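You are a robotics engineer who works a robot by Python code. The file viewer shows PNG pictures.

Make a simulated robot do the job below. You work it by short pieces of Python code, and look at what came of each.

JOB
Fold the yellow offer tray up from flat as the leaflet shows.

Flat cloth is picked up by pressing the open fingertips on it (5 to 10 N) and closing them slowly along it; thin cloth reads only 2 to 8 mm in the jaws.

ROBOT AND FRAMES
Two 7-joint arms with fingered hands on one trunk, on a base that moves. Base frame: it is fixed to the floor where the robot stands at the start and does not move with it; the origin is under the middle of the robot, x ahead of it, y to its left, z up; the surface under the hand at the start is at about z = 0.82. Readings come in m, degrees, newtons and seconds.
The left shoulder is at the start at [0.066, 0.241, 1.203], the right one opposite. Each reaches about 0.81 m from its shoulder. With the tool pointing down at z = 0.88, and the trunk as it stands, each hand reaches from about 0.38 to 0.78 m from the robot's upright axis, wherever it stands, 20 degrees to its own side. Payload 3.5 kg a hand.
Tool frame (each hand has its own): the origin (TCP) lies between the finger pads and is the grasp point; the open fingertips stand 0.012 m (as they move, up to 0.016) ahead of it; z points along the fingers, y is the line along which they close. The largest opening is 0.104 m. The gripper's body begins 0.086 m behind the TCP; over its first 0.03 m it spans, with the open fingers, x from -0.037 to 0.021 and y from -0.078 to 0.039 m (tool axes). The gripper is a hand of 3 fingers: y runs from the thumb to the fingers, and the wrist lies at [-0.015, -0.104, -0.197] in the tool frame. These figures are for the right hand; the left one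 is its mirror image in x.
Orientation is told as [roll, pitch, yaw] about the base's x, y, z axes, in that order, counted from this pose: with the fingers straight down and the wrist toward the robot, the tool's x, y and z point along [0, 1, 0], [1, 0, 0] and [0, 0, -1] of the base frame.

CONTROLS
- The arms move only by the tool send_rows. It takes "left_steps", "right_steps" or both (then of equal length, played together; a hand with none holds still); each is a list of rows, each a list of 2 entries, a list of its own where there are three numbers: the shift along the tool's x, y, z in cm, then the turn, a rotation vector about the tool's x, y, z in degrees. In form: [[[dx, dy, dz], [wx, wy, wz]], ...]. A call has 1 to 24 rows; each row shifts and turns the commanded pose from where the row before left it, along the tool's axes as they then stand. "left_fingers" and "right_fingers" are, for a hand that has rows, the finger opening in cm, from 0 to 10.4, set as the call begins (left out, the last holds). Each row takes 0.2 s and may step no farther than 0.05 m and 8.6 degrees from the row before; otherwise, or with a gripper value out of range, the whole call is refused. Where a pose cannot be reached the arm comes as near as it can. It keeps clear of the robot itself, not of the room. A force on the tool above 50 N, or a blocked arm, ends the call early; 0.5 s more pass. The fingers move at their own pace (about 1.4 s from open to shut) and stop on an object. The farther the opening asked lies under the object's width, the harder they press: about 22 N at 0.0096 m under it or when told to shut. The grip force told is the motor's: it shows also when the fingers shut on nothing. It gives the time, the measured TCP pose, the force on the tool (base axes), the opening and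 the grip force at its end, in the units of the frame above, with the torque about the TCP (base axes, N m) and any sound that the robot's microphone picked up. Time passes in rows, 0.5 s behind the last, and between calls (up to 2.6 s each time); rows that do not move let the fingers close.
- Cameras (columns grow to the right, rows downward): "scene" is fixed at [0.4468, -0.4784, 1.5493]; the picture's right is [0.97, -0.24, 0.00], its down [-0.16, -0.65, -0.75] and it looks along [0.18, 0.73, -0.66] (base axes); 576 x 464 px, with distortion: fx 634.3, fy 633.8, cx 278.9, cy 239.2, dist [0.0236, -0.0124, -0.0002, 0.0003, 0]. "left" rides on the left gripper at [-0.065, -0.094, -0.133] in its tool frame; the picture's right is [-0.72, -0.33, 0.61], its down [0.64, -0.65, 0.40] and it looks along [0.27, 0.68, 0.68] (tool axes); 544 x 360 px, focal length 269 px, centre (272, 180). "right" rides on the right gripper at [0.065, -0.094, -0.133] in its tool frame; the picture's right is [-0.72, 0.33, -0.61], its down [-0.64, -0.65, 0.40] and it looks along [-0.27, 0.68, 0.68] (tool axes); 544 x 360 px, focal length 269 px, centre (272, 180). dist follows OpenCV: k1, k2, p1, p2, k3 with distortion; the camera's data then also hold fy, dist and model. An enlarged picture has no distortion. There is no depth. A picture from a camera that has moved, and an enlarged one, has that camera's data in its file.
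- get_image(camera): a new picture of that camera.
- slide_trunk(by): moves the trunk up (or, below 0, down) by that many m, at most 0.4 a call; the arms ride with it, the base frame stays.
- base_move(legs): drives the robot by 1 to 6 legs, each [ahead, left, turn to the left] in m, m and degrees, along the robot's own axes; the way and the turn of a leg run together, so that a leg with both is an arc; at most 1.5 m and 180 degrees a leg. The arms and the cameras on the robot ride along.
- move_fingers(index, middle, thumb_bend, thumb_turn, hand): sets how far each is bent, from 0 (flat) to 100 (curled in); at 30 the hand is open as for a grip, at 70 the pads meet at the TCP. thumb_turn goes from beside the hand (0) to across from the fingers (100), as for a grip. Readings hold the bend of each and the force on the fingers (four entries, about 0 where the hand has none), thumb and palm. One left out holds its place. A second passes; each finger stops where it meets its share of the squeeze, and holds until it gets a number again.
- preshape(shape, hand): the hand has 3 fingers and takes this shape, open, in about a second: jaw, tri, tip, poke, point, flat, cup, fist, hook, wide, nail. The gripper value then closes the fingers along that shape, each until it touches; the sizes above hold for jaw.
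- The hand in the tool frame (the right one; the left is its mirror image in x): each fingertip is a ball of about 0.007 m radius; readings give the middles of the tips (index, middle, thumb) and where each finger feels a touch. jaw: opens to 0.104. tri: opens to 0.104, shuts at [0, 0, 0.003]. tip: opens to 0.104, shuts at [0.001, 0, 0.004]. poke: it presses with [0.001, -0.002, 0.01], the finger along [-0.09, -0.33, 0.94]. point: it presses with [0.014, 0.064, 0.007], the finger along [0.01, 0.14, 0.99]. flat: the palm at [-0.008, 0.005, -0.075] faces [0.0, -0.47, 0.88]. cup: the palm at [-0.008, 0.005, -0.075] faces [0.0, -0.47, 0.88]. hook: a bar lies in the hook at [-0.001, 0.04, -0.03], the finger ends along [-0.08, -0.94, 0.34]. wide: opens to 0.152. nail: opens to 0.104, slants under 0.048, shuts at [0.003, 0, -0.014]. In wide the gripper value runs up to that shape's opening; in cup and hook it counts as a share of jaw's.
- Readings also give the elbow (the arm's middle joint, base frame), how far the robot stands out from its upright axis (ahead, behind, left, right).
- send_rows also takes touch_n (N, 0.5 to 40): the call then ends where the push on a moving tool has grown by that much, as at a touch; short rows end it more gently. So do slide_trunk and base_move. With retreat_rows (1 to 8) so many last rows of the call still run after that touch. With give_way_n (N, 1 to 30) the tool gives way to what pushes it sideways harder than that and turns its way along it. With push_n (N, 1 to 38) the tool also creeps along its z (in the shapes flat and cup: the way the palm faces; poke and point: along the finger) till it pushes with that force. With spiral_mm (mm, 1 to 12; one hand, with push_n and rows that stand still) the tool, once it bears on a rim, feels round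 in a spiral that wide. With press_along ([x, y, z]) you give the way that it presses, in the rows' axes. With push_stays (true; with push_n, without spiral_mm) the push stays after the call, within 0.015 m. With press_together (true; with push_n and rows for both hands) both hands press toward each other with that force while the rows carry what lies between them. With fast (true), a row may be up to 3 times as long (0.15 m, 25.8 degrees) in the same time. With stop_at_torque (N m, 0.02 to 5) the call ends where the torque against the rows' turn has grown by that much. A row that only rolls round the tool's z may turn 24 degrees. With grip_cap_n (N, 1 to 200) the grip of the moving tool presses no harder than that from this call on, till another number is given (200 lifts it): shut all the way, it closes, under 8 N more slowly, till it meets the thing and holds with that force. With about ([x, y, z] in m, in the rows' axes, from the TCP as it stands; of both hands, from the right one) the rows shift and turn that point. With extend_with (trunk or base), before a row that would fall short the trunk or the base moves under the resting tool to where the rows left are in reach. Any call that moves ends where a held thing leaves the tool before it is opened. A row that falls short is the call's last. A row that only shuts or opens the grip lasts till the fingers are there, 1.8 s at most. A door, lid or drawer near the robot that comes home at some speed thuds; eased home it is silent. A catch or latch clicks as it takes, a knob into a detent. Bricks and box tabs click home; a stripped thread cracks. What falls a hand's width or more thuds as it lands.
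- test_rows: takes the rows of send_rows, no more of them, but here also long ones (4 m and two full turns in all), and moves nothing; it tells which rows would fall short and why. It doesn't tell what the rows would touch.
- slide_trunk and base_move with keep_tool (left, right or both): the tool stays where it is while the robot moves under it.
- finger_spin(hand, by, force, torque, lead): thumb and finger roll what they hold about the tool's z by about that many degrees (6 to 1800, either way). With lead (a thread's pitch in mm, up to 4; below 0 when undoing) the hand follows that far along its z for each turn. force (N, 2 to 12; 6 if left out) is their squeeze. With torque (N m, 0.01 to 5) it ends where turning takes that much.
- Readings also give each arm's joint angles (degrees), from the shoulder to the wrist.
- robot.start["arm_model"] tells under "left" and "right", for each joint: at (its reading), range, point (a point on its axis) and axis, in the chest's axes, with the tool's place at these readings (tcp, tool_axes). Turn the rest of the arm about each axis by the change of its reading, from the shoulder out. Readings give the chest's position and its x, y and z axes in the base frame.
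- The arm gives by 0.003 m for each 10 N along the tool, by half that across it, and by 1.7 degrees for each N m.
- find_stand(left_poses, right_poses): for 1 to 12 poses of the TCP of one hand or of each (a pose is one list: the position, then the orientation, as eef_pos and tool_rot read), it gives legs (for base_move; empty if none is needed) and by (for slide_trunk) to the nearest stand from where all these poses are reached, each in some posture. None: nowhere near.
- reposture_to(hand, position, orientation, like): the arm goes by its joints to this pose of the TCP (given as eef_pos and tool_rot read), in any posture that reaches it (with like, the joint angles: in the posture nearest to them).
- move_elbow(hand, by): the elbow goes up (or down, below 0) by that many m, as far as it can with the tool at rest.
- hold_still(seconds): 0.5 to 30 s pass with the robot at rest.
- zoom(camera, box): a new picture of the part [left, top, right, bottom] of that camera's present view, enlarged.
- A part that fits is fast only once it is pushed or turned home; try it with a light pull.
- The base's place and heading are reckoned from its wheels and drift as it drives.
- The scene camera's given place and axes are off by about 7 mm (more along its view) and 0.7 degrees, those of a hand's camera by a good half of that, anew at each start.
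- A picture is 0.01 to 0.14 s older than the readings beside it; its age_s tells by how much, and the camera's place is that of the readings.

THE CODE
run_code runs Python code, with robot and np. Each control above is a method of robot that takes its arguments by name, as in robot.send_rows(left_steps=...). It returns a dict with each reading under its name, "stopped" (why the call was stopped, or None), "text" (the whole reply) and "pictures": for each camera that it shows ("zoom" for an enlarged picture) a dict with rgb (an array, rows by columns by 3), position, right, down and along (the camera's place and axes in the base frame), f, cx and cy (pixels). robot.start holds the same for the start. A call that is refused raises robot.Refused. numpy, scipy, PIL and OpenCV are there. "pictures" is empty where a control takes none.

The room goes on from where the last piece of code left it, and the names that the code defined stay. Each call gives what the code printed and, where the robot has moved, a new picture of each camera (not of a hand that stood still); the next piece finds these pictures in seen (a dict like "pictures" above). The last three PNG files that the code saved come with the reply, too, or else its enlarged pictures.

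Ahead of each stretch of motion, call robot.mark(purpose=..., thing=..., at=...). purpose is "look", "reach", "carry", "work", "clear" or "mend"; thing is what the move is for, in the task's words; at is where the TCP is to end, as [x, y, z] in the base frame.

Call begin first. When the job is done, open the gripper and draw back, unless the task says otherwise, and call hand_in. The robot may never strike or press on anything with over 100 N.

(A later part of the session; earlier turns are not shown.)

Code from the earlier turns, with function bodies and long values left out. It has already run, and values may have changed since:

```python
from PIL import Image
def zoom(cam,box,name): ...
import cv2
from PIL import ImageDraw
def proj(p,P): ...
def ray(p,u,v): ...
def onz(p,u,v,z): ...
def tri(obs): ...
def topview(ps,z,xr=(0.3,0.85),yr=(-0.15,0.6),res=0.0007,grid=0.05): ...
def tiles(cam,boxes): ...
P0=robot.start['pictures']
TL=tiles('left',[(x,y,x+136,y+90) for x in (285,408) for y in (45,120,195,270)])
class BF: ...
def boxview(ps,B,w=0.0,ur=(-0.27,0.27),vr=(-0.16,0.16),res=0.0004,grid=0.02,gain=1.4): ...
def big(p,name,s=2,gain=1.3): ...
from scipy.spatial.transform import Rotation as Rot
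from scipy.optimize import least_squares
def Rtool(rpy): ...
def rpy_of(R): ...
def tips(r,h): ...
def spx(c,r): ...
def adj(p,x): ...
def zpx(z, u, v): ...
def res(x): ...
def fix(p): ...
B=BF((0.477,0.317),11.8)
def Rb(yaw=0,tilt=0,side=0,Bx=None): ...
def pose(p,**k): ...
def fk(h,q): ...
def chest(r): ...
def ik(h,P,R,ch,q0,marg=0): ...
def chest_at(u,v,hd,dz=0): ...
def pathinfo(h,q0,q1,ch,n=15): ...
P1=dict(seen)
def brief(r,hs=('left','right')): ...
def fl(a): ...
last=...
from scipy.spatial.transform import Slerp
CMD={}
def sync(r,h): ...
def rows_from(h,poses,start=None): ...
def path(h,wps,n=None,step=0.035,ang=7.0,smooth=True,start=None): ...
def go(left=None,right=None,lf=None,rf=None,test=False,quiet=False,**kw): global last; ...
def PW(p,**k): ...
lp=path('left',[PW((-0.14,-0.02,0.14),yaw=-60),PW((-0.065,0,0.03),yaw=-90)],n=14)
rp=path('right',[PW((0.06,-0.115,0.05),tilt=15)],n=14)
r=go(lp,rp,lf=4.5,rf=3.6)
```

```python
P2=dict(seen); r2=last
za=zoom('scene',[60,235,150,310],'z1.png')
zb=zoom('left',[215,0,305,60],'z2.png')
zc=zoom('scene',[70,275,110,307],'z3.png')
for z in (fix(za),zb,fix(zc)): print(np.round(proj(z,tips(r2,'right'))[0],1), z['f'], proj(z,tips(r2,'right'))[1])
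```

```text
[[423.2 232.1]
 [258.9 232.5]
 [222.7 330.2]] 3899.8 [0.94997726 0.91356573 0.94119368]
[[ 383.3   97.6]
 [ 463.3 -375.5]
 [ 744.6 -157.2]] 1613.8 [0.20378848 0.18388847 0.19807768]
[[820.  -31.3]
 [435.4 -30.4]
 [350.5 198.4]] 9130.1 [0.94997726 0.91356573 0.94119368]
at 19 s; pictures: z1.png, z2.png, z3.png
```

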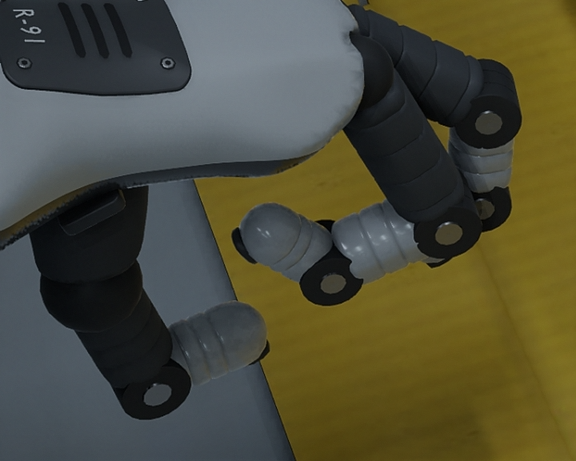

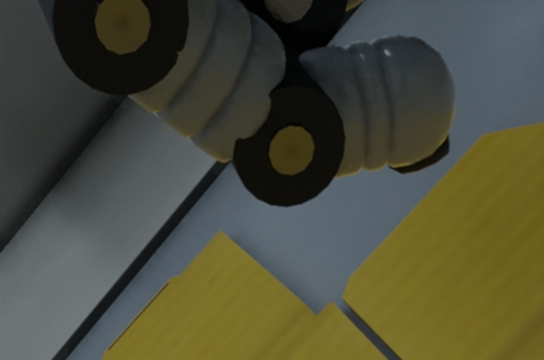

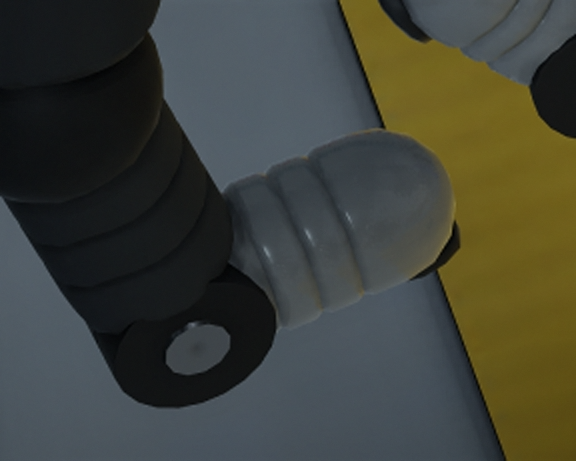

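```python
def planeview(ps,O,A,Bv,ar,br,res=0.0001,grid=0.005,gain=2.0,pts=None):
    as_=np.arange(ar[0],ar[1],res); bs=np.arange(br[1],br[0],-res)
    Bb,Aa=np.meshgrid(bs,as_,indexing='ij'); P=O+Aa[...,None]*A+Bb[...,None]*Bv
    out=np.zeros(Aa.shape+(3,),np.uint8)
    for p in ps:
        uv,zz=proj(p,P); h,ww=p['rgb'].shape[:2]
        m=(uv[...,0]>=0)&(uv[...,0]<=ww-1)&(uv[...,1]>=0)&(uv[...,1]<=h-1)&(zz>0)
        im=cv2.remap(p['rgb'],uv[...,0].astype(np.float32),uv[...,1].astype(np.float32),cv2.INTER_LINEAR); out[m]=im[m]
    I=Image.fromarray(np.clip(out*gain,0,255).astype(np.uint8)); D=ImageDraw.Draw(I)
    for b in np.arange(np.ceil(br[0]/grid)*grid,br[1],grid):
        rr=(br[1]-b)/res; D.text((0,rr-5),'%d'%round(b*1000),fill=(255,0,0))
        for a in np.arange(np.ceil(ar[0]/grid)*grid,ar[1],grid):
            c=(a-ar[0])/res; D.line([c-2,rr,c+2,rr],fill=(255,0,0)); D.line([c,rr-2,c,rr+2],fill=(255,0,0))
    for a in np.arange(np.ceil(ar[0]/grid)*grid,ar[1],grid): D.text(((a-ar[0])/res-8,0),'%d'%round(a*1000),fill=(255,0,0))
    for a,b in (pts or []):
        c=(a-ar[0])/res; rr=(br[1]-b)/res; D.ellipse([c-4,rr-4,c+4,rr+4],outline=(0,255,0))
    return I
Rt=Rtool(r2['right_tool_rot']); O=np.array(r2['right_eef_pos']); ft=np.array(r2['right_fingertips'])
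pts=[(f[1],-f[2]) for f in ft]
planeview([zb],O+Rt[:,0]*0.001,Rt[:,1],-Rt[:,2],(0.0,0.08),(-0.01,0.05),pts=pts).save('v1.png')
planeview([fix(za),fix(zc)],O+Rt[:,0]*0.001,Rt[:,1],-Rt[:,2],(-0.07,0.08),(-0.02,0.08),res=0.00015,pts=pts).save('v2.png')
```

```text
at 19 s; pictures: v1.png, v2.png
```

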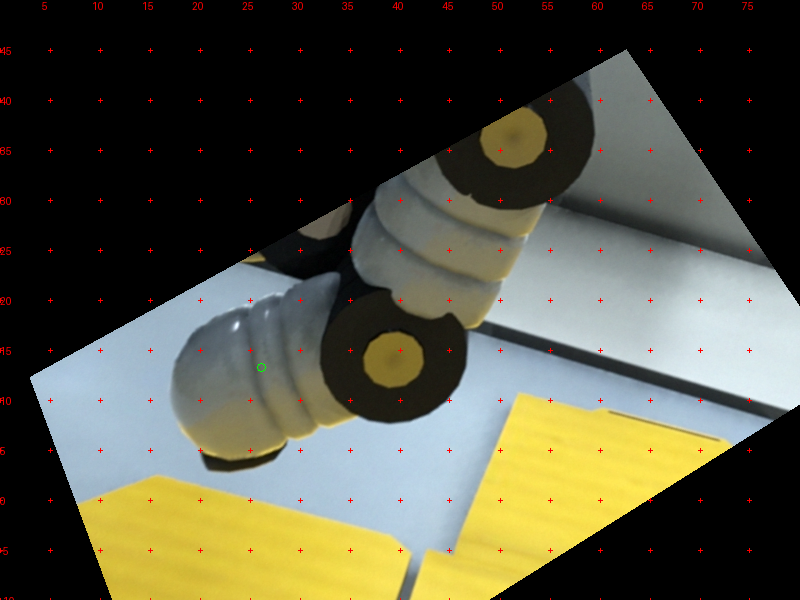

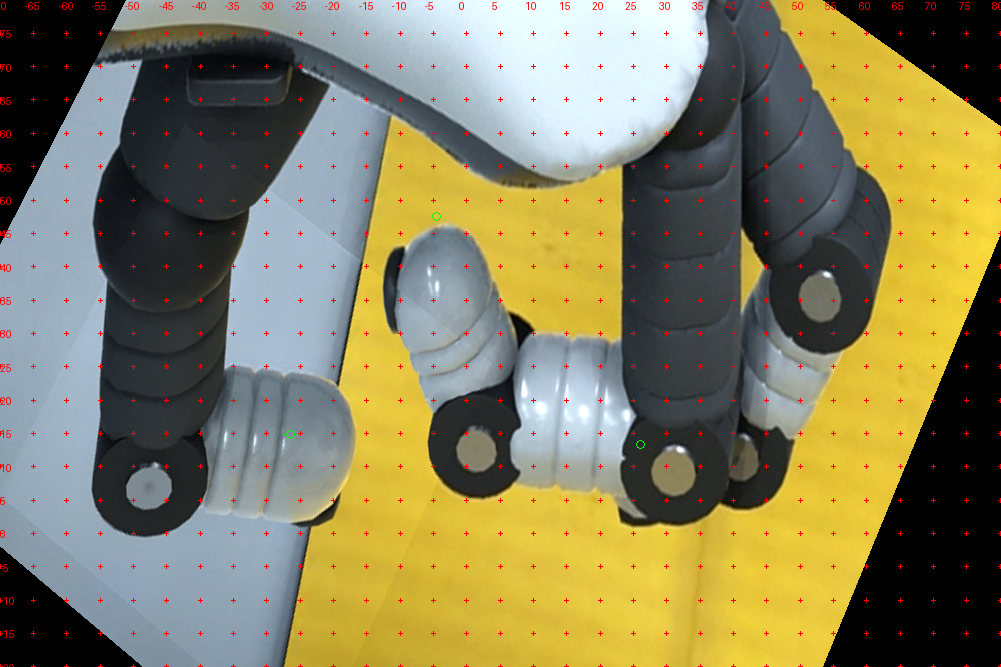

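```python
robot.mark(purpose='work',thing='hold the tray floor down',at=fl(B.W((-0.065,0,0.011))))
lp=path('left',[PW((-0.065,0,0.019),yaw=-90)],n=2)
lp=lp+[lp[-1]]*3
r=go(left=lp,push_n=10,push_stays=True)
print(r['text'])
```

```text
t 20.2 stopped: None
left tcp [-65.7  -0.4  12.8] rot [0.4, -0.2, -77.7] F(box) [-1.8 -0.   9.6] w 0.0456 g 0.0 jaw ff [3.3, 0.5, 0.0, 0.0, 5.9, 0.0]
   tips [[-36.7, -6.1, 9.3], [-35.3, 11.3, 9.3], [-97.0, -0.4, 9.5]] q [47.0, 29.0, -39.0, 81.0, 76.0, -78.0, -58.0] elb [-0.3  -0.23  0.19]
right tcp [  60.8 -115.8   50.3] rot [0.0, -15.1, 12.1] F(box) [-0.5  0.1  0.1] w 0.0365 g 0.1 nail ff [0.0, 0.0, 0.0, 0.1, 0.0, 0.0]
   tips [[59.4, -94.1, 69.9], [70.1, -132.5, 95.0], [59.2, -145.2, 57.8]] q [43.0, 13.0, -80.0, 120.0, -14.0, -102.0, 74.0] elb [ 0.35 -0.29  0.14]
   | left_mean force: [-1.34, 0.39, 10.92]
   | left_touch: [[-0.0096, 0.0315, 0.0121], [0.0069, 0.0282, 0.0119], [-0.0042, -0.0348, 0.0124]]
   | right_mean force: [0.18, 0.04, -0.08]
   | left joints allow a turn about the tool's z of: [110.0, -160.0]
   | stops so far: 1
t: 20.2
left_eef_pos: [0.4632, 0.3812, 0.8348]
left_tool_rot: [0.4, -0.2, -77.7]
left_contact_force: [-0.4, 1.8, 9.6]
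left_mean force: [-1.34, 0.39, 10.92]
left_still pressing with: 10
left_wrist_torque: [0.1, 0.13, -0.01]
left_gripper_width: 0.0456
left_grasp_force: 0.0
left_shape: jaw
left_bend: [53.0, 53.0, 52.0, 100.0]
left_finger forces: [3.3, 0.5, 0.0, 0.0, 5.9, 0.0]
left_fingertips: [[-0.006, 0.0289, 0.0036], [0.0114, 0.0305, 0.0037], [0.0002, -0.0313, 0.0032]]
left_touch: [[-0.0096, 0.0315, 0.0121], [0.0069, 0.0282, 0.0119], [-0.0042, -0.0348, 0.0124]]
left_joint angles: [47.4, 29.1, -39.4, 81.0, 76.0, -78.3, -58.3]
left_elbow: [0.1882, 0.5668, 1.0082]
right_eef_pos: [0.3761, 0.2338, 0.8723]
right_tool_rot: [0.0, -15.1, 12.1]
right_contact_force: [0.0, 0.5, 0.1]
right_mean force: [0.18, 0.04, -0.08]
right_wrist_torque: [0.0, 0.0, 0.01]
right_gripper_width: 0.0365
right_grasp_force: 0.1
right_shape: nail
right_bend: [66.0, 93.0, 47.0, 100.0]
right_finger forces: [0.0, 0.0, 0.0, 0.1, 0.0, 0.0]
right_fingertips: [[0.0013, 0.0261, -0.0133], [-0.0092, -0.0045, -0.0475], [0.0018, -0.0264, -0.0149]]
right_joint angles: [43.0, 12.6, -80.0, 120.4, -13.7, -101.7, 73.8]
right_elbow: [0.2652, -0.0798, 0.9621]
left joints allow a turn about the tool's z of: [110.0, -160.0]
trunk travel left (down, up): [-0.3, 0.454]
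robot x, y, heading: [-0.0139, 0.164, 8.0]
stands out: [0.563, 0.24, 0.448, 0.343]
chest position: [0.0303, 0.1697, 1.2063]
chest axes: [[0.9822, 0.1384, -0.1268], [-0.1395, 0.9902, 0.0001], [0.1256, 0.0176, 0.9919]]
stops so far: 1
at 20 s; pictures: scene, left
```

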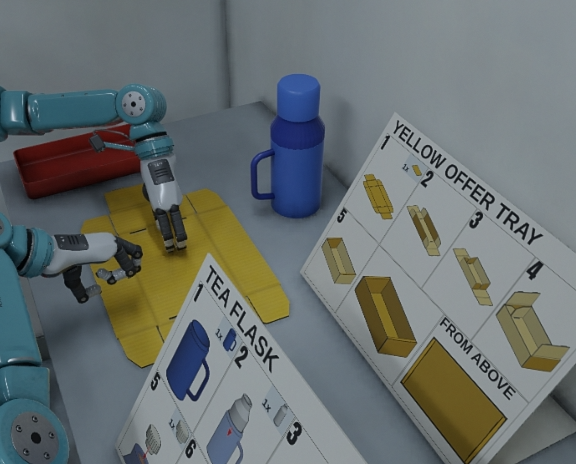

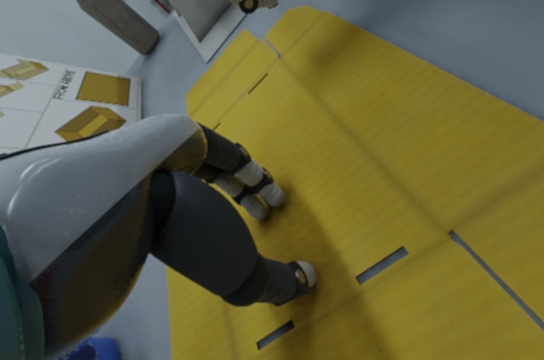

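```python
B=BF((0.477,0.317),11.7,z=0.8227)
T2=tiles('right',[(x,y,x+181,y+120) for x in (0,120,220) for y in (0,120,240)])
boxview(T2,B,ur=(-0.2,0.2),vr=(-0.16,0.10),res=0.0003,grid=0.01).save('tr.png')
T3=tiles('left',[(x,y,x+181,y+120) for x in (180,362) for y in (0,120,240)])
boxview(T3,B,ur=(-0.2,0.2),vr=(-0.16,0.10),res=0.0003,grid=0.01).save('tl.png')
```

```text
at 20 s; pictures: tr.png, tl.png
```

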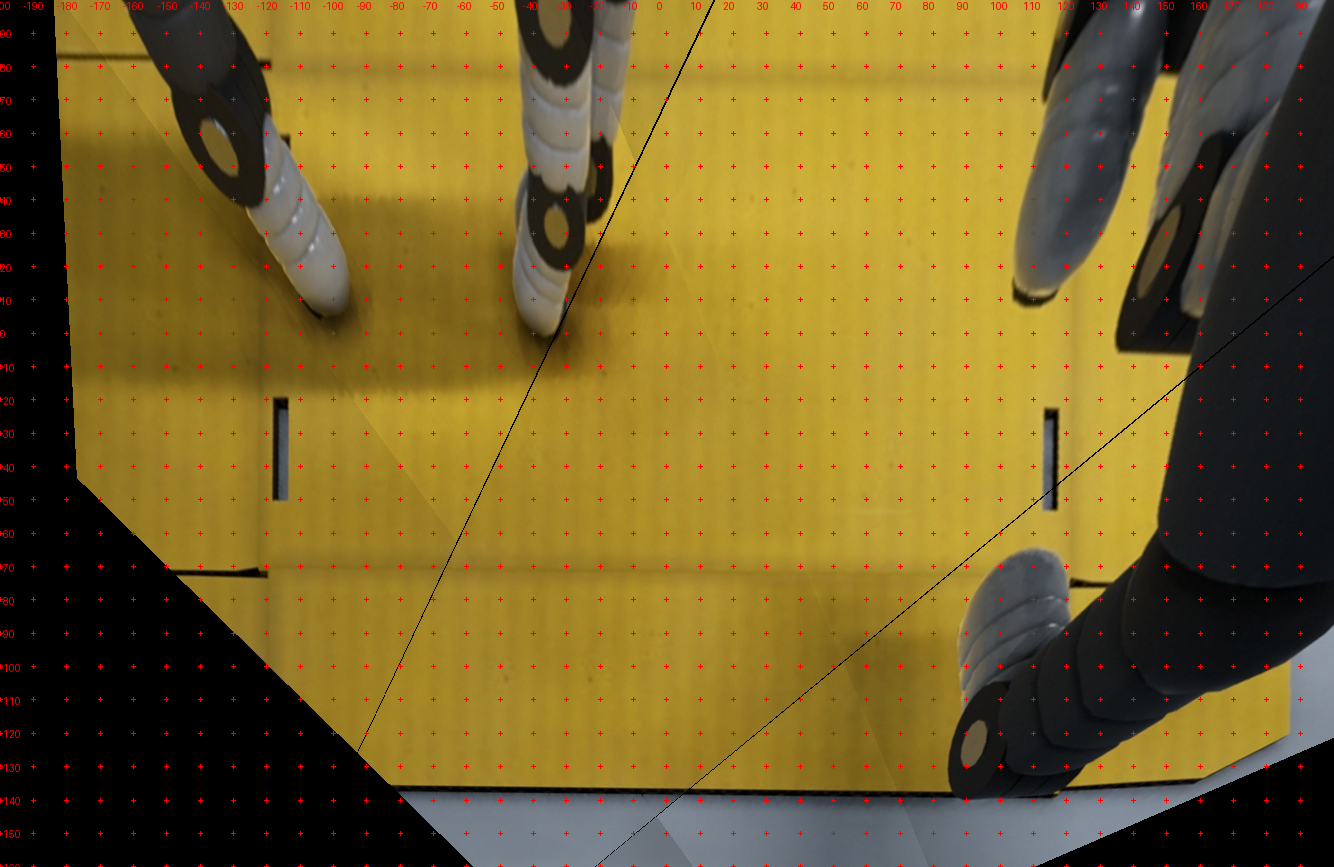

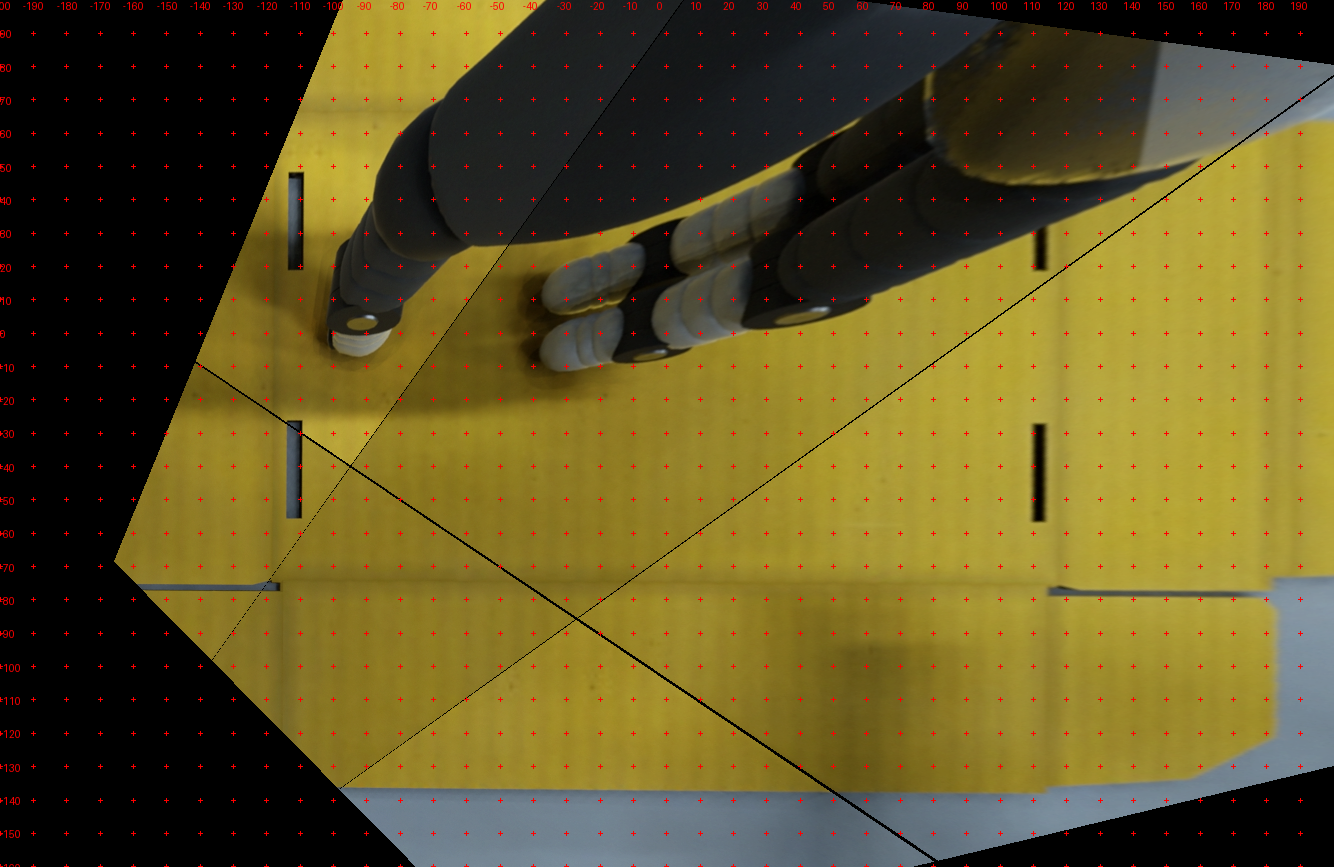

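```python
B0=BF((0.477,0.317),12.0); B1=BF((0.477,0.317),11.8); B2=BF((0.477,0.317),11.7,z=0.8227)
def mk(Bx,u0,v1,res): return lambda c,r: Bx.W([u0+c*res,v1-r*res,0])
mA=mk(B0,-.27,.16,.0004); mC=mk(B1,-.27,.16,.0004); mD=mk(B1,-.46,.24,.0005); mE=mk(B2,-.2,.10,.0003)
Lnow=T3[0]; Rnow=T2[0]
def sl(n,a,b): return [(n+'t',((a[0]+b[0])/2,a[1])),(n+'b',((a[0]+b[0])/2,b[1]))]
sets=[('left',P0['left'],mA,0,[('FL',(389,62)),('FR',(966,66)),('NL',(385,734)),('IFR',(1299,240)),('INL',(52,561))]+sl('LF',(390,267),(401,341))+sl('LN',(389,456),(400,530))+sl('RF',(949,270),(960,344))+sl('RN',(947,459),(958,533))),
('right',P0['right'],mA,0,[('FR',(963,60)),('IFR',(1299,238)),('INR',(1295,571)),('NR',(956,740))]+sl('RF',(945,267),(956,342))+sl('RN',(943,459),(954,534))),
('right',P1['right'],mC,1,[('FL',(390,57)),('FR',(973,63)),('NL',(384,738)),('NR',(967,744)),('IFL',(50,227)),('IFR',(1311,242))]+sl('LF',(391,264),(402,339))+sl('LN',(389,456),(400,531))+sl('RF',(958,271),(969,346))+sl('RN',(956,462),(966,537))),
('left',P1['left'],mD,1,[('FL',(691,209)),('IFL',(422,346)),('INL',(420,608))]+sl('LF',(691,373),(700,432))+sl('LN',(690,525),(698,584))),
('right',Rnow,mE,1,sl('LN',(274,398),(288,500))+sl('RN',(1045,408),(1058,510))+[('Ne',(400,786)),('Ne',(940,793))]),
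('left',Lnow,mE,1,sl('LF',(289,172),(303,270))+sl('LN',(287,421),(301,518))+sl('RN',(1033,423),(1046,521))+[('NR',(1049,793))])]
def camfix(p,x):
    M=np.stack([p['right'],p['down'],p['along']],1); q=dict(p); q['position']=p['position']+M@x[:3]
    M2=M@Rot.from_rotvec(x[3:6]).as_matrix(); q['right'],q['down'],q['along']=M2[:,0],M2[:,1],M2[:,2]; return q
def model(n,d):
    a,s1,s2,Lh,Vo,Ui,Vi=d
    if n[-1] in 'tb' and len(n)==3:
        u=a if n[0]=='R' else -a
        return (u,(s2 if n[2]=='t' else s1) if n[1]=='F' else (-s1 if n[2]=='t' else -s2))
    if n=='Ne': return (None,-Vo)
    if n[0]=='I': return (Ui if n[2]=='R' else -Ui, Vi if n[1]=='F' else -Vi)
    return (Lh if n[1]=='R' else -Lh, Vo if n[0]=='F' else -Vo)
def res(x):
    out=[]
    for h,p,m,k,obs in sets:
        q=camfix(p,x[:6] if h=='left' else x[6:12]); bp=x[12+3*k:15+3*k]; Bx=BF((0.477+bp[0],0.317+bp[1]),11.6+np.degrees(bp[2]),0.8227)
        for n,(c,r_) in obs:
            uv=proj(p,m(c,r_))[0]; P=Bx.B(onz(q,uv[0],uv[1],0.8227)); mu,mv=model(n,x[18:25])
            if mu is not None: out.append((P[0]-mu)/0.0005)
            out.append((P[1]-mv)/0.0005)
    out+=list(x[0:3]/0.003)+list(x[3:6]/0.006)+list(x[6:9]/0.003)+list(x[9:12]/0.006)
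    return out
x0=np.r_[np.zeros(18),0.111,0.023,0.053,0.115,0.135,0.249,0.066]
s=least_squares(res,x0,x_scale=0.001); print(np.round(s.x*1000,1),np.std(s.fun),np.abs(s.fun).max())
CX={'left':s.x[:6].copy(),'right':s.x[6:12].copy()}
bp=s.x[15:18]; B=BF((0.477+bp[0],0.317+bp[1]),11.6+np.degrees(bp[2]),0.8227); print(B.c,B.ang)
BT=BF(B.c[:2],B.ang,0.8227)  # fixed table frame
def cf(h,p): return fix(p) if h=='scene' else camfix(p,CX[h])
boxview([cf('left',p) for p in [P0['left']]+TL],BF((0.477+s.x[12],0.317+s.x[13]),11.6+np.degrees(s.x[14]),0.8227),ur=(0.05,0.27),vr=(-0.02,0.15),res=0.0002,grid=0.01).save('tl.png')
```

```text
[ -0.9  -0.7  -1.8  -5.3   3.7   2.3  -2.3   1.    4.7   0.   -5.8  -4.4
  -3.5   0.8   0.7  -3.5  -0.   -2.8 111.7  23.   52.5 115.  134.  248.6
  65.4] 0.7362000653038632 1.8882593293334249
[0.47348302 0.31695369 0.8227    ] 11.442092430036034
at 20 s; pictures: tl.png
```

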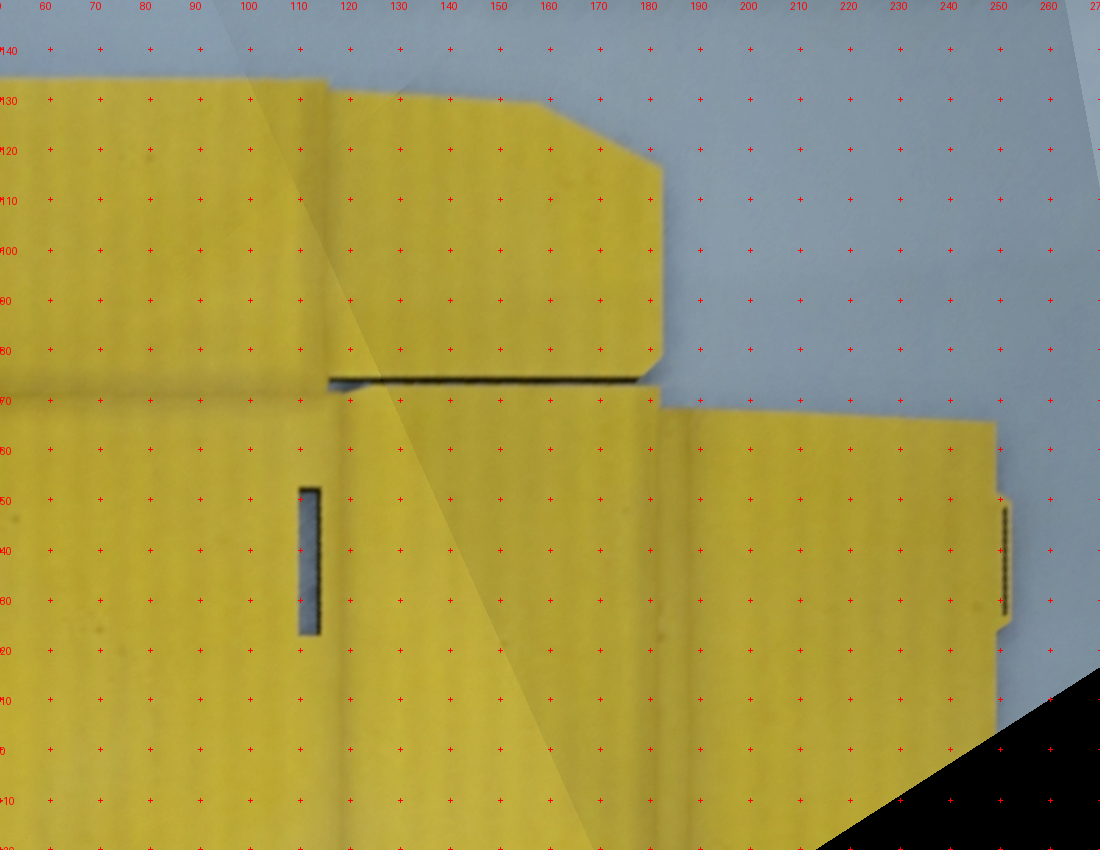

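```python
def PT(tp,p,**k):
    R=Rb(**k); return (B.W(p)-R@np.asarray(tp),R)
def where(r,h,tp): return np.round(B.B(np.array(r[h+'_eef_pos'])+Rtool(r[h+'_tool_rot'])@np.asarray(tp))*1000,1)
TN=np.array([0.0018,-0.0205,-0.0043]); IN=np.array([0.0013,0.0215,-0.0043])
robot.mark(purpose='reach',thing='edge of the near long wall',at=fl(PT(TN,(0.06,-0.141,0.0),tilt=5)[0]))
rp=path('right',[PT(TN,(0.06,-0.142,0.015),tilt=6),PT(TN,(0.06,-0.142,0.002),tilt=5)],step=0.012)
r=go(right=rp); print(where(r,'right',TN))
p0=CMD['right']
rp=[p0]*3
r=go(right=rp,push_n=3); print(where(r,'right',TN))
a=zoom('right',[220,220,320,300],'z1.png')
a=zoom('left',[270,0,370,66],'z2.png')
```

```text
t 21.8 stopped: None
left tcp [-65.3   2.6  12.3] rot [0.4, -0.2, -77.7] F(box) [-1.  -0.2  9.6] w 0.0443 g 0.0 jaw ff [4.6, 0.0, 0.0, 0.1, 5.7, 0.0]
   tips [[-36.3, -2.9, 8.8], [-35.0, 14.5, 8.8], [-95.6, 2.7, 8.9]] q [47.0, 29.0, -39.0, 81.0, 76.0, -78.0, -58.0] elb [-0.3  -0.23  0.19]
right tcp [  62.  -121.6    1.7] rot [-0.3, -4.9, 11.5] F(box) [-0.2 -0.4 -0.4] w 0.0365 g 0.0 nail ff [0.0, 0.0, 0.0, 0.0, 0.0, 0.0]
   tips [[60.6, -96.7, 17.2], [70.9, -130.1, 48.7], [60.1, -149.2, 14.3]] q [40.0, 12.0, -77.0, 114.0, -6.0, -98.0, 74.0] elb [ 0.35 -0.29  0.13]
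   | left_touch: [[-0.01, 0.0315, 0.0116], -, [-0.0035, -0.0333, 0.0119]]
   | right joints allow a turn about the tool's z of: [30.0, -260.0]
   | stops so far: 1
[  60.2 -142.4    4.2]
t 22.9 stopped: None
left tcp [-65.    2.9  12.6] rot [0.4, 0.3, -78.0] F(box) [ 0.7 -0.4 10.9] w 0.0437 g 0.1 jaw ff [0.8, 0.0, 0.0, 0.1, 9.5, 0.0]
   tips [[-33.9, -3.1, 9.6], [-34.6, 14.6, 8.8], [-95.8, 3.0, 8.0]] q [48.0, 29.0, -40.0, 81.0, 76.0, -78.0, -58.0] elb [-0.3  -0.23  0.19]
right tcp [  62.6 -121.4   -4.1] rot [-0.2, -4.9, 11.5] F(box) [-0.4  0.2  0. ] w 0.0365 g 0.0 nail ff [0.0, 0.0, 0.0, 0.0, 0.0, 0.0]
   tips [[61.2, -96.5, 11.4], [71.7, -130.0, 42.9], [60.8, -149.0, 8.5]] q [40.0, 12.0, -78.0, 113.0, -6.0, -97.0, 74.0] elb [ 0.35 -0.3   0.13]
   | left_mean force: [-0.76, 0.56, 10.94]
   | left_touch: [[-0.0098, 0.0323, 0.0115], -, [-0.0028, -0.0339, 0.0119]]
   | right_mean force: [0.07, 0.0, -0.27]
   | right joints allow a turn about the tool's z of: [40.0, -260.0]
   | stops so far: 1
[  60.8 -142.2   -1.6]
at 23 s; pictures: scene, right, z1.png, z2.png
```

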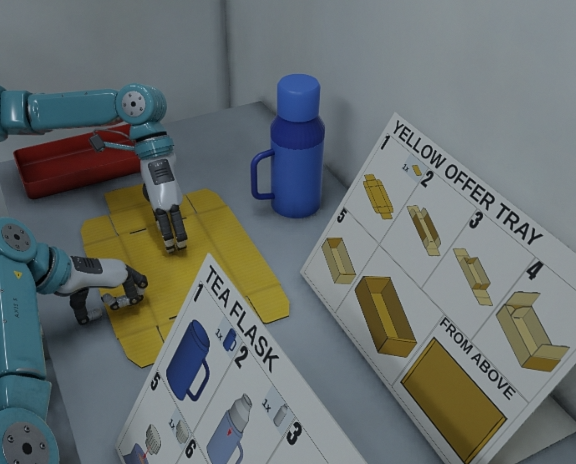

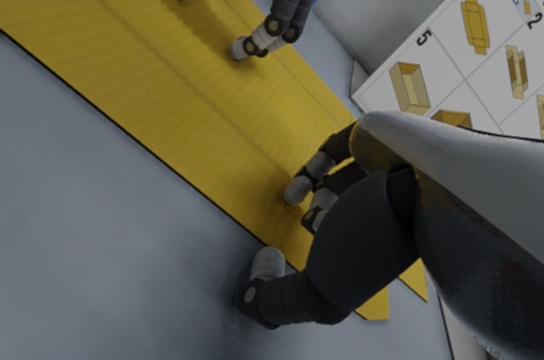

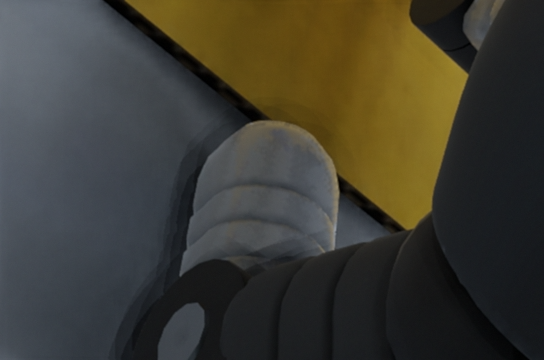

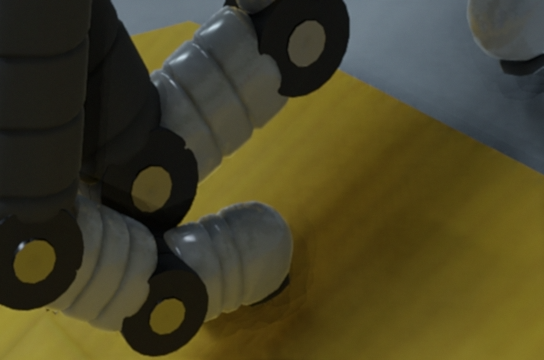

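```python
robot.mark(purpose='work',thing='slide the thumb nail under the near long wall',at=fl(PT(TN,(0.06,-0.133,-0.002),tilt=5)[0]))
p0=CMD['right']
rp=[p0]*3+[(p0[0]+B.v*0.0015*i,p0[1]) for i in range(1,5)]; rp+= [rp[-1]]*2
r=go(right=rp,push_n=3); print(where(r,'right',TN))
a=zoom('right',[220,220,320,300],'z1.png')
a=zoom('left',[320,0,390,46],'z2.png')
```

```text
t 24.9 stopped: None
left tcp [-64.7   3.   12.4] rot [0.3, 0.0, -78.0] F(box) [1.3 0.7 9.8] w 0.044 g 0.0 jaw ff [1.2, 0.0, 0.0, 0.0, 7.8, 0.1]
   tips [[-35.5, -3.2, 8.3], [-34.3, 14.7, 8.8], [-95.3, 2.0, 9.5]] q [47.0, 29.0, -40.0, 81.0, 76.0, -78.0, -58.0] elb [-0.3  -0.23  0.19]
right tcp [  62.4 -114.9   -9.2] rot [-0.3, -4.8, 11.6] F(box) [ 0.2 -0.4  1.7] w 0.0365 g 0.1 nail ff [0.2, 0.0, 0.0, 0.0, 1.8, 0.0]
   tips [[61.4, -90.9, 6.6], [71.4, -123.4, 37.8], [59.7, -142.2, 3.6]] q [40.0, 12.0, -77.0, 112.0, -6.0, -96.0, 74.0] elb [ 0.35 -0.29  0.13]
   | left_mean force: [0.44, -0.1, 10.24]
   | left_touch: [[-0.0104, 0.0303, 0.0122], -, [-0.0034, -0.0341, 0.0116]]
   | right_mean force: [-0.19, -0.38, 2.59]
   | right_touch: [-, -, [-0.0019, -0.0276, -0.0075]]
   | right joints allow a turn about the tool's z of: [40.0, -250.0]
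   | stops so far: 1
[  60.6 -135.7   -6.6]
at 25 s; pictures: scene, right, z1.png, z2.png
```

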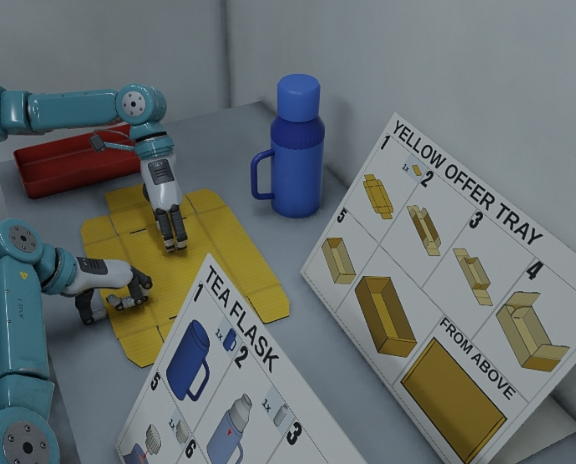

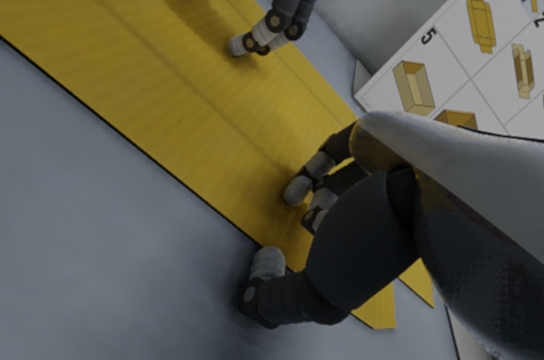

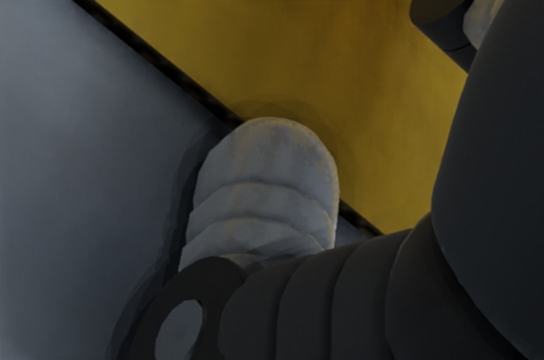

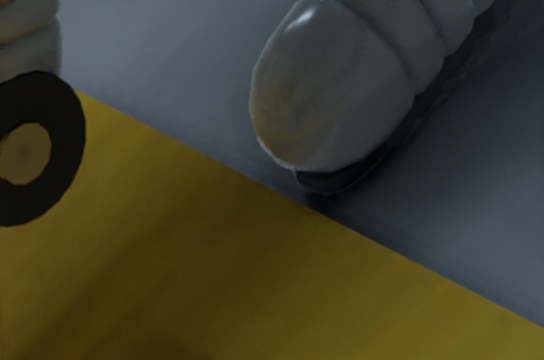

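```python
p0=CMD['right']
rp=[(p0[0]+B.v*0.00125*i,p0[1]) for i in range(1,5)]; rp+= [rp[-1]]*2
r=go(right=rp,push_n=3); print(where(r,'right',TN),r['right_fingertips'])
a=zoom('right',[220,220,320,300],'z1.png')
a=zoom('left',[320,0,390,46],'z2.png')
```

```text
t 26.3 stopped: None
left tcp [-65.    2.8  12.2] rot [0.3, 0.0, -78.0] F(box) [0.1 0.6 9.4] w 0.045 g 0.1 jaw ff [1.7, 0.1, 0.0, 0.0, 7.5, 0.0]
   tips [[-35.7, -3.4, 8.1], [-34.6, 14.5, 8.6], [-95.6, 1.8, 9.3]] q [47.0, 29.0, -40.0, 81.0, 76.0, -78.0, -58.0] elb [-0.3  -0.23  0.19]
right tcp [  62.3 -111.3   -7. ] rot [-0.2, -4.8, 11.6] F(box) [ 0.4 -1.6  3.1] w 0.0367 g 0.1 nail ff [0.0, 0.0, 0.0, 0.0, 4.3, 0.0]
   tips [[61.3, -87.2, 8.8], [71.4, -119.7, 40.0], [60.9, -139.5, 5.0]] q [40.0, 12.0, -76.0, 111.0, -5.0, -95.0, 73.0] elb [ 0.34 -0.29  0.13]
   | left_mean force: [0.03, -0.01, 11.35]
   | left_touch: [[-0.0101, 0.0302, 0.0113], -, [-0.0048, -0.0343, 0.0126]]
   | right_mean force: [-2.41, -0.68, 3.02]
   | right_touch: [-, -, [-0.0005, -0.0262, -0.0076]]
   | right joints allow a turn about the tool's z of: [40.0, -250.0]
   | stops so far: 1
[  60.6 -132.    -4.4] [[0.0009, 0.0253, -0.0137], [-0.0092, -0.0045, -0.0475], [0.0014, -0.0271, -0.0143]]
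at 26 s; pictures: scene, right, z1.png, z2.png
```

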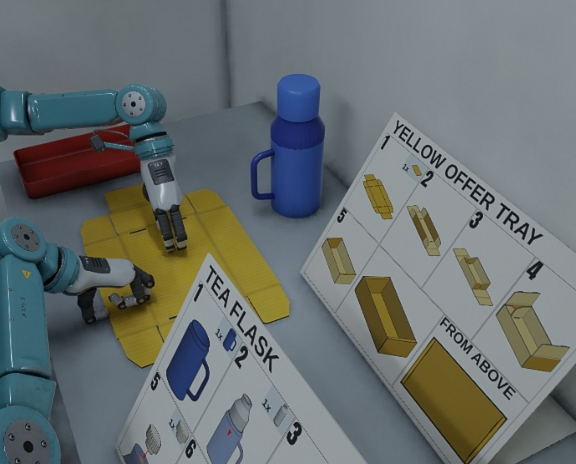

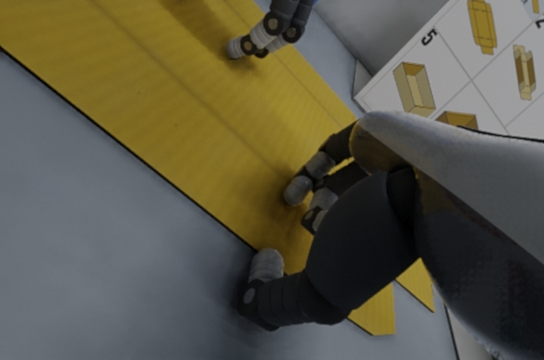

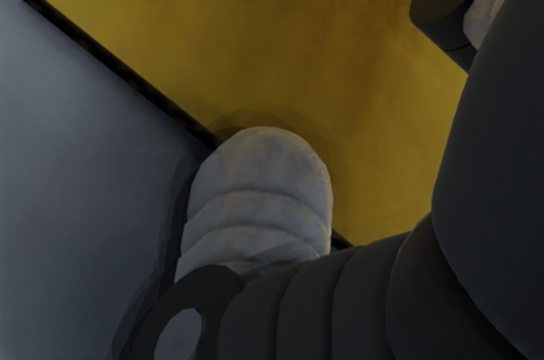

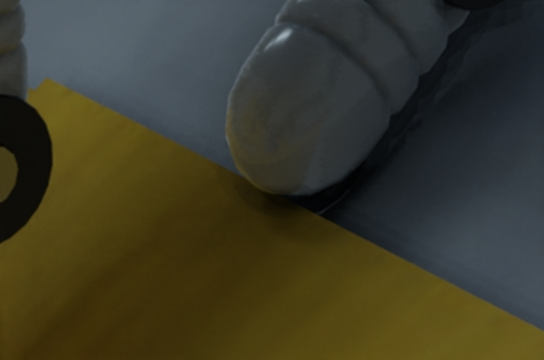

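```python
Rc=CMD['right'][1]
K=Rc.T@(B.W((0.0605,-0.134,-0.0015))-CMD['right'][0]); print(K)
def wallpt(side,u,th,R,off=0.0):
    """point at radius R on a long wall (side -1 near, +1 far) at angle th; off>0 is outside"""
    t=np.radians(th); return (u, side*(0.071+R*np.cos(t)+off*np.sin(t)), R*np.sin(t)-off*np.cos(t))
robot.mark(purpose='work',thing='fold up the near long wall',at=fl(PT(K,wallpt(-1,0.0605,118,0.055,0.0015),tilt=0)[0]))
rp=[PT(K,wallpt(-1,0.0605,th,0.063-0.0008*min(1,th/6),0.0015),tilt=5-0.4*th) for th in (2,5,9,14,19,25)]
rp+=[rp[-1]]*2
r=go(right=rp); print(where(r,'right',K),r['right_fingertips'])
a=zoom('right',[180,160,360,300],'z1.png')
a=zoom('left',[250,0,400,100],'z2.png')
```

```text
[ 0.00185822 -0.02219759 -0.00738987]
t 28.4 stopped: None
left tcp [-64.8   2.9  12.4] rot [0.3, -0.1, -78.0] F(box) [ 0.1  1.3 10.1] w 0.0454 g 0.2 jaw ff [2.3, 0.1, 0.1, 0.0, 6.7, 0.0]
   tips [[-33.9, -2.6, 7.8], [-34.4, 14.6, 8.8], [-95.3, 1.9, 9.4]] q [47.0, 29.0, -39.0, 81.0, 76.0, -78.0, -58.0] elb [-0.3  -0.23  0.19]
right tcp [  61.3 -104.7   13.5] rot [-0.2, 4.7, 11.3] F(box) [-0.7  0.5 -0.4] w 0.0368 g 0.1 nail ff [0.1, 0.0, 0.0, 0.0, 0.0, 0.1]
   tips [[60.4, -78.4, 25.1], [70.3, -105.3, 61.2], [59.1, -130.2, 30.6]] q [44.0, 9.0, -69.0, 109.0, 8.0, -100.0, 68.0] elb [ 0.33 -0.27  0.14]
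   | left_mean force: [0.95, -0.11, 9.49]
   | left_touch: [[-0.0098, 0.0319, 0.012], -, [-0.0043, -0.0334, 0.0125]]
   | right_mean force: [-0.12, 0.24, -0.12]
   | right joints allow a turn about the tool's z of: [20.0, -230.0]
   | stops so far: 1
[  59.4 -126.2   22.7] [[0.0009, 0.0253, -0.0137], [-0.0092, -0.0045, -0.0475], [0.0021, -0.0268, -0.015]]
at 28 s; pictures: scene, right, z1.png, z2.png
```

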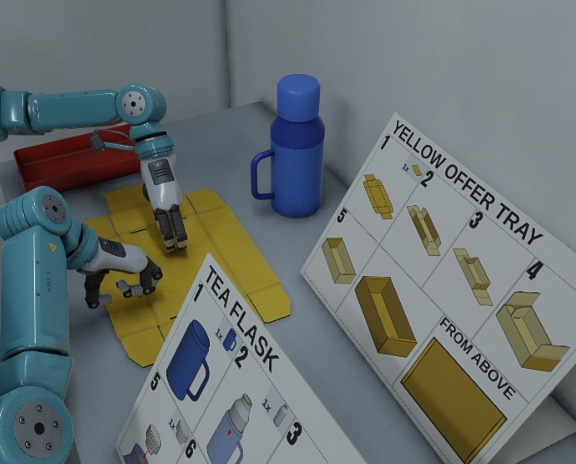

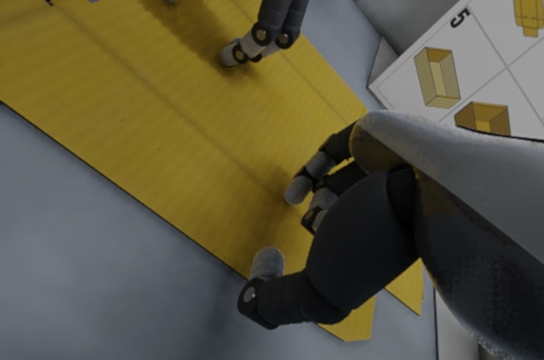

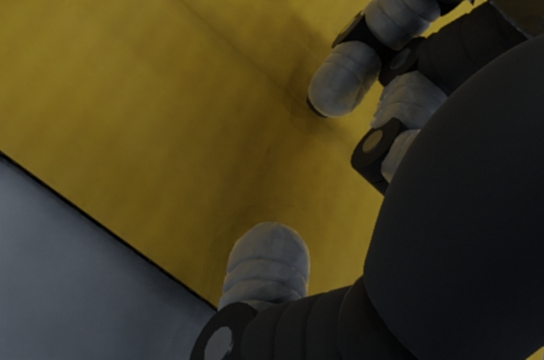

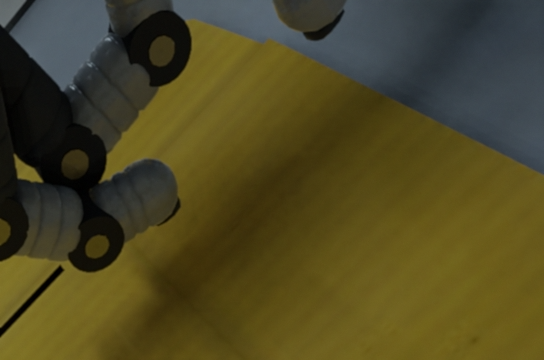

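```python
def shot(cam):
    return cf(cam,robot.get_image(camera=cam)['pictures'][cam])
def zt(cam,boxes): return [cf(cam,p) for p in tiles(cam,boxes)]
TLn=zt('left',[(x,y,x+181,y+120) for x in (190,362) for y in (0,110)])
boxview(TLn,B,ur=(-0.12,0.2),vr=(-0.17,-0.04),res=0.00025,grid=0.01).save('tl.png')
TRn=zt('right',[(0,60,181,180),(100,140,281,260),(220,240,401,360)])
boxview(TRn,B,ur=(-0.12,0.2),vr=(-0.17,-0.04),res=0.00025,grid=0.01).save('tr.png')
a=zoom('scene',[75,280,115,312],'z1.png')
```

```text
at 28 s; pictures: tl.png, tr.png, z1.png
```

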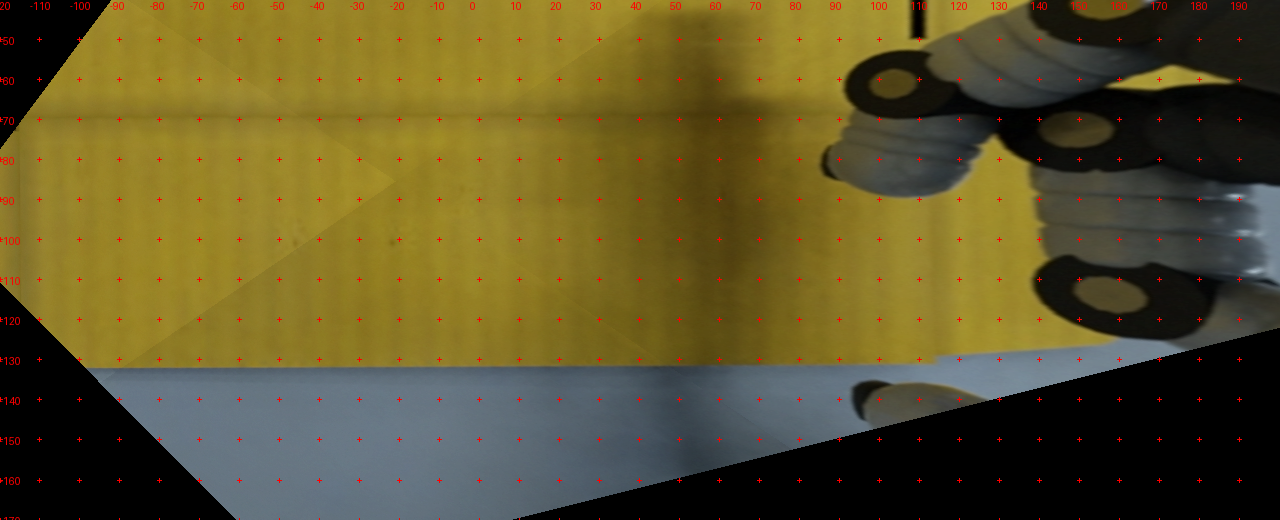

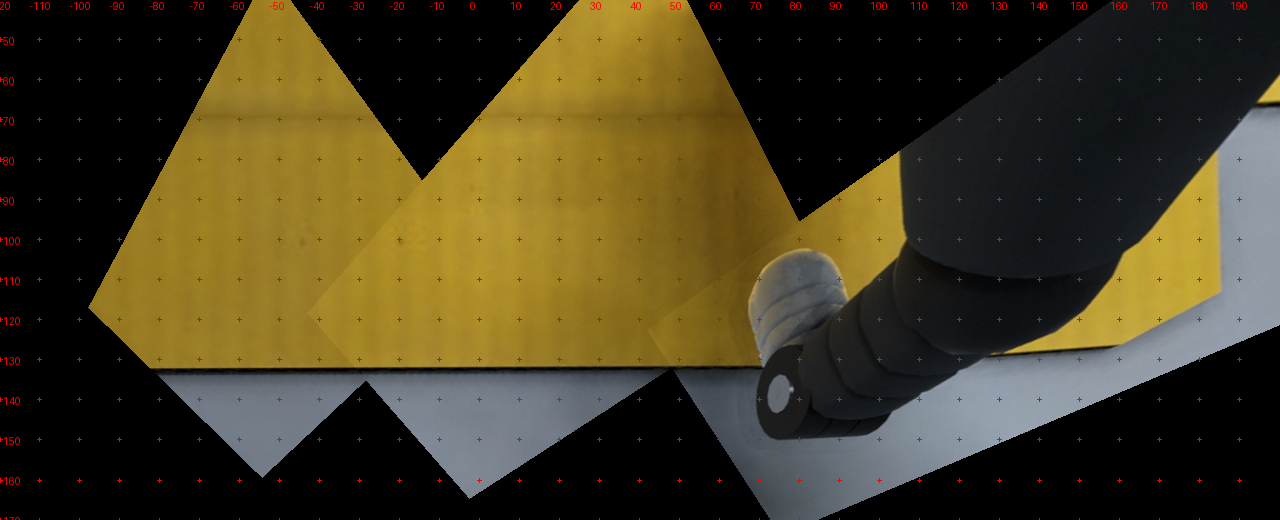

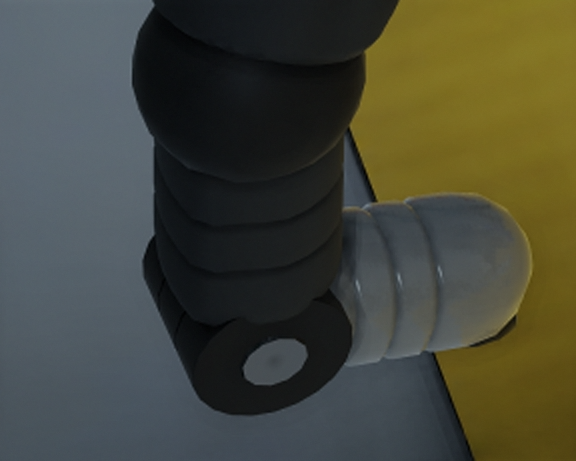

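```python
B=BF(B.W((0,0.0022,0))[:2],B.ang+0.2,0.8227)
robot.mark(purpose='mend',thing='hold the tray floor harder, set the nail steeper',at=fl(B.W((0.06,-0.105,0.018))))
r=go(left=[CMD['left']]*3,push_n=20,push_stays=True,quiet=True)
rp=path('right',[PW((0.06,-0.106,0.019),tilt=8)],n=4)
r=go(right=rp,rf=7.0); print(r['right_fingertips'],r['right_bend'])
r3=r
za=cf('scene',zoom('scene',[55,255,165,345],'z1.png'))
def handview(z,r,h,name,ar=(-0.08,0.08),br=(-0.03,0.07),x=0.001):
    Rt=Rtool(r[h+'_tool_rot']); O=np.array(r[h+'_eef_pos']); ft=np.array(r[h+'_fingertips'])
    planeview(z,O+Rt[:,0]*x,Rt[:,1],-Rt[:,2],ar,br,res=0.00015,pts=[(f[1],-f[2]) for f in ft]).save(name)
handview([za],r,'right','v1.png')
zb=cf('left',zoom('left',[235,0,385,99],'z2.png')); handview([zb],r,'right','v2.png')
```

```text
t 31.0 stopped: None
left tcp [-64.1   1.6  11.8] rot [0.3, -0.1, -78.0] F(box) [ 0.1 -0.7 20.8] w 0.0456 g 0.8 jaw ff [7.7, 0.1, 0.0, 0.0, 12.5, 0.0]
   tips [[-34.6, -4.5, 7.9], [-35.2, 12.9, 8.5], [-95.1, 1.4, 8.9]] q [48.0, 29.0, -40.0, 80.0, 76.0, -78.0, -58.0] elb [-0.3  -0.23  0.19]
right tcp [  58.8 -104.4   16.9] rot [-0.1, -8.2, 11.6] F(box) [ 0.4 -0.5 -0.7] w 0.0704 g 0.1 nail ff [0.1, 0.1, 0.1, 0.0, 0.1, 0.0]
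   tips [[59.2, -62.3, 21.0], [67.9, -115.6, 63.3], [59.1, -146.7, 9.2]] q [42.0, 12.0, -76.0, 113.0, -7.0, -97.0, 72.0] elb [ 0.34 -0.29  0.13]
   | left_touch: [[-0.0104, 0.032, 0.0117], -, [-0.0042, -0.0351, 0.0125]]
   | right joints allow a turn about the tool's z of: [40.0, -260.0]
   | stops so far: 1
[[-0.0003, 0.0422, 0.0019], [-0.0092, -0.0045, -0.0475], [-0.0003, -0.043, 0.0016]] [44.0, 93.0, 45.0, 100.0]
at 31 s; pictures: scene, right, v1.png, z2.png, v2.png
```

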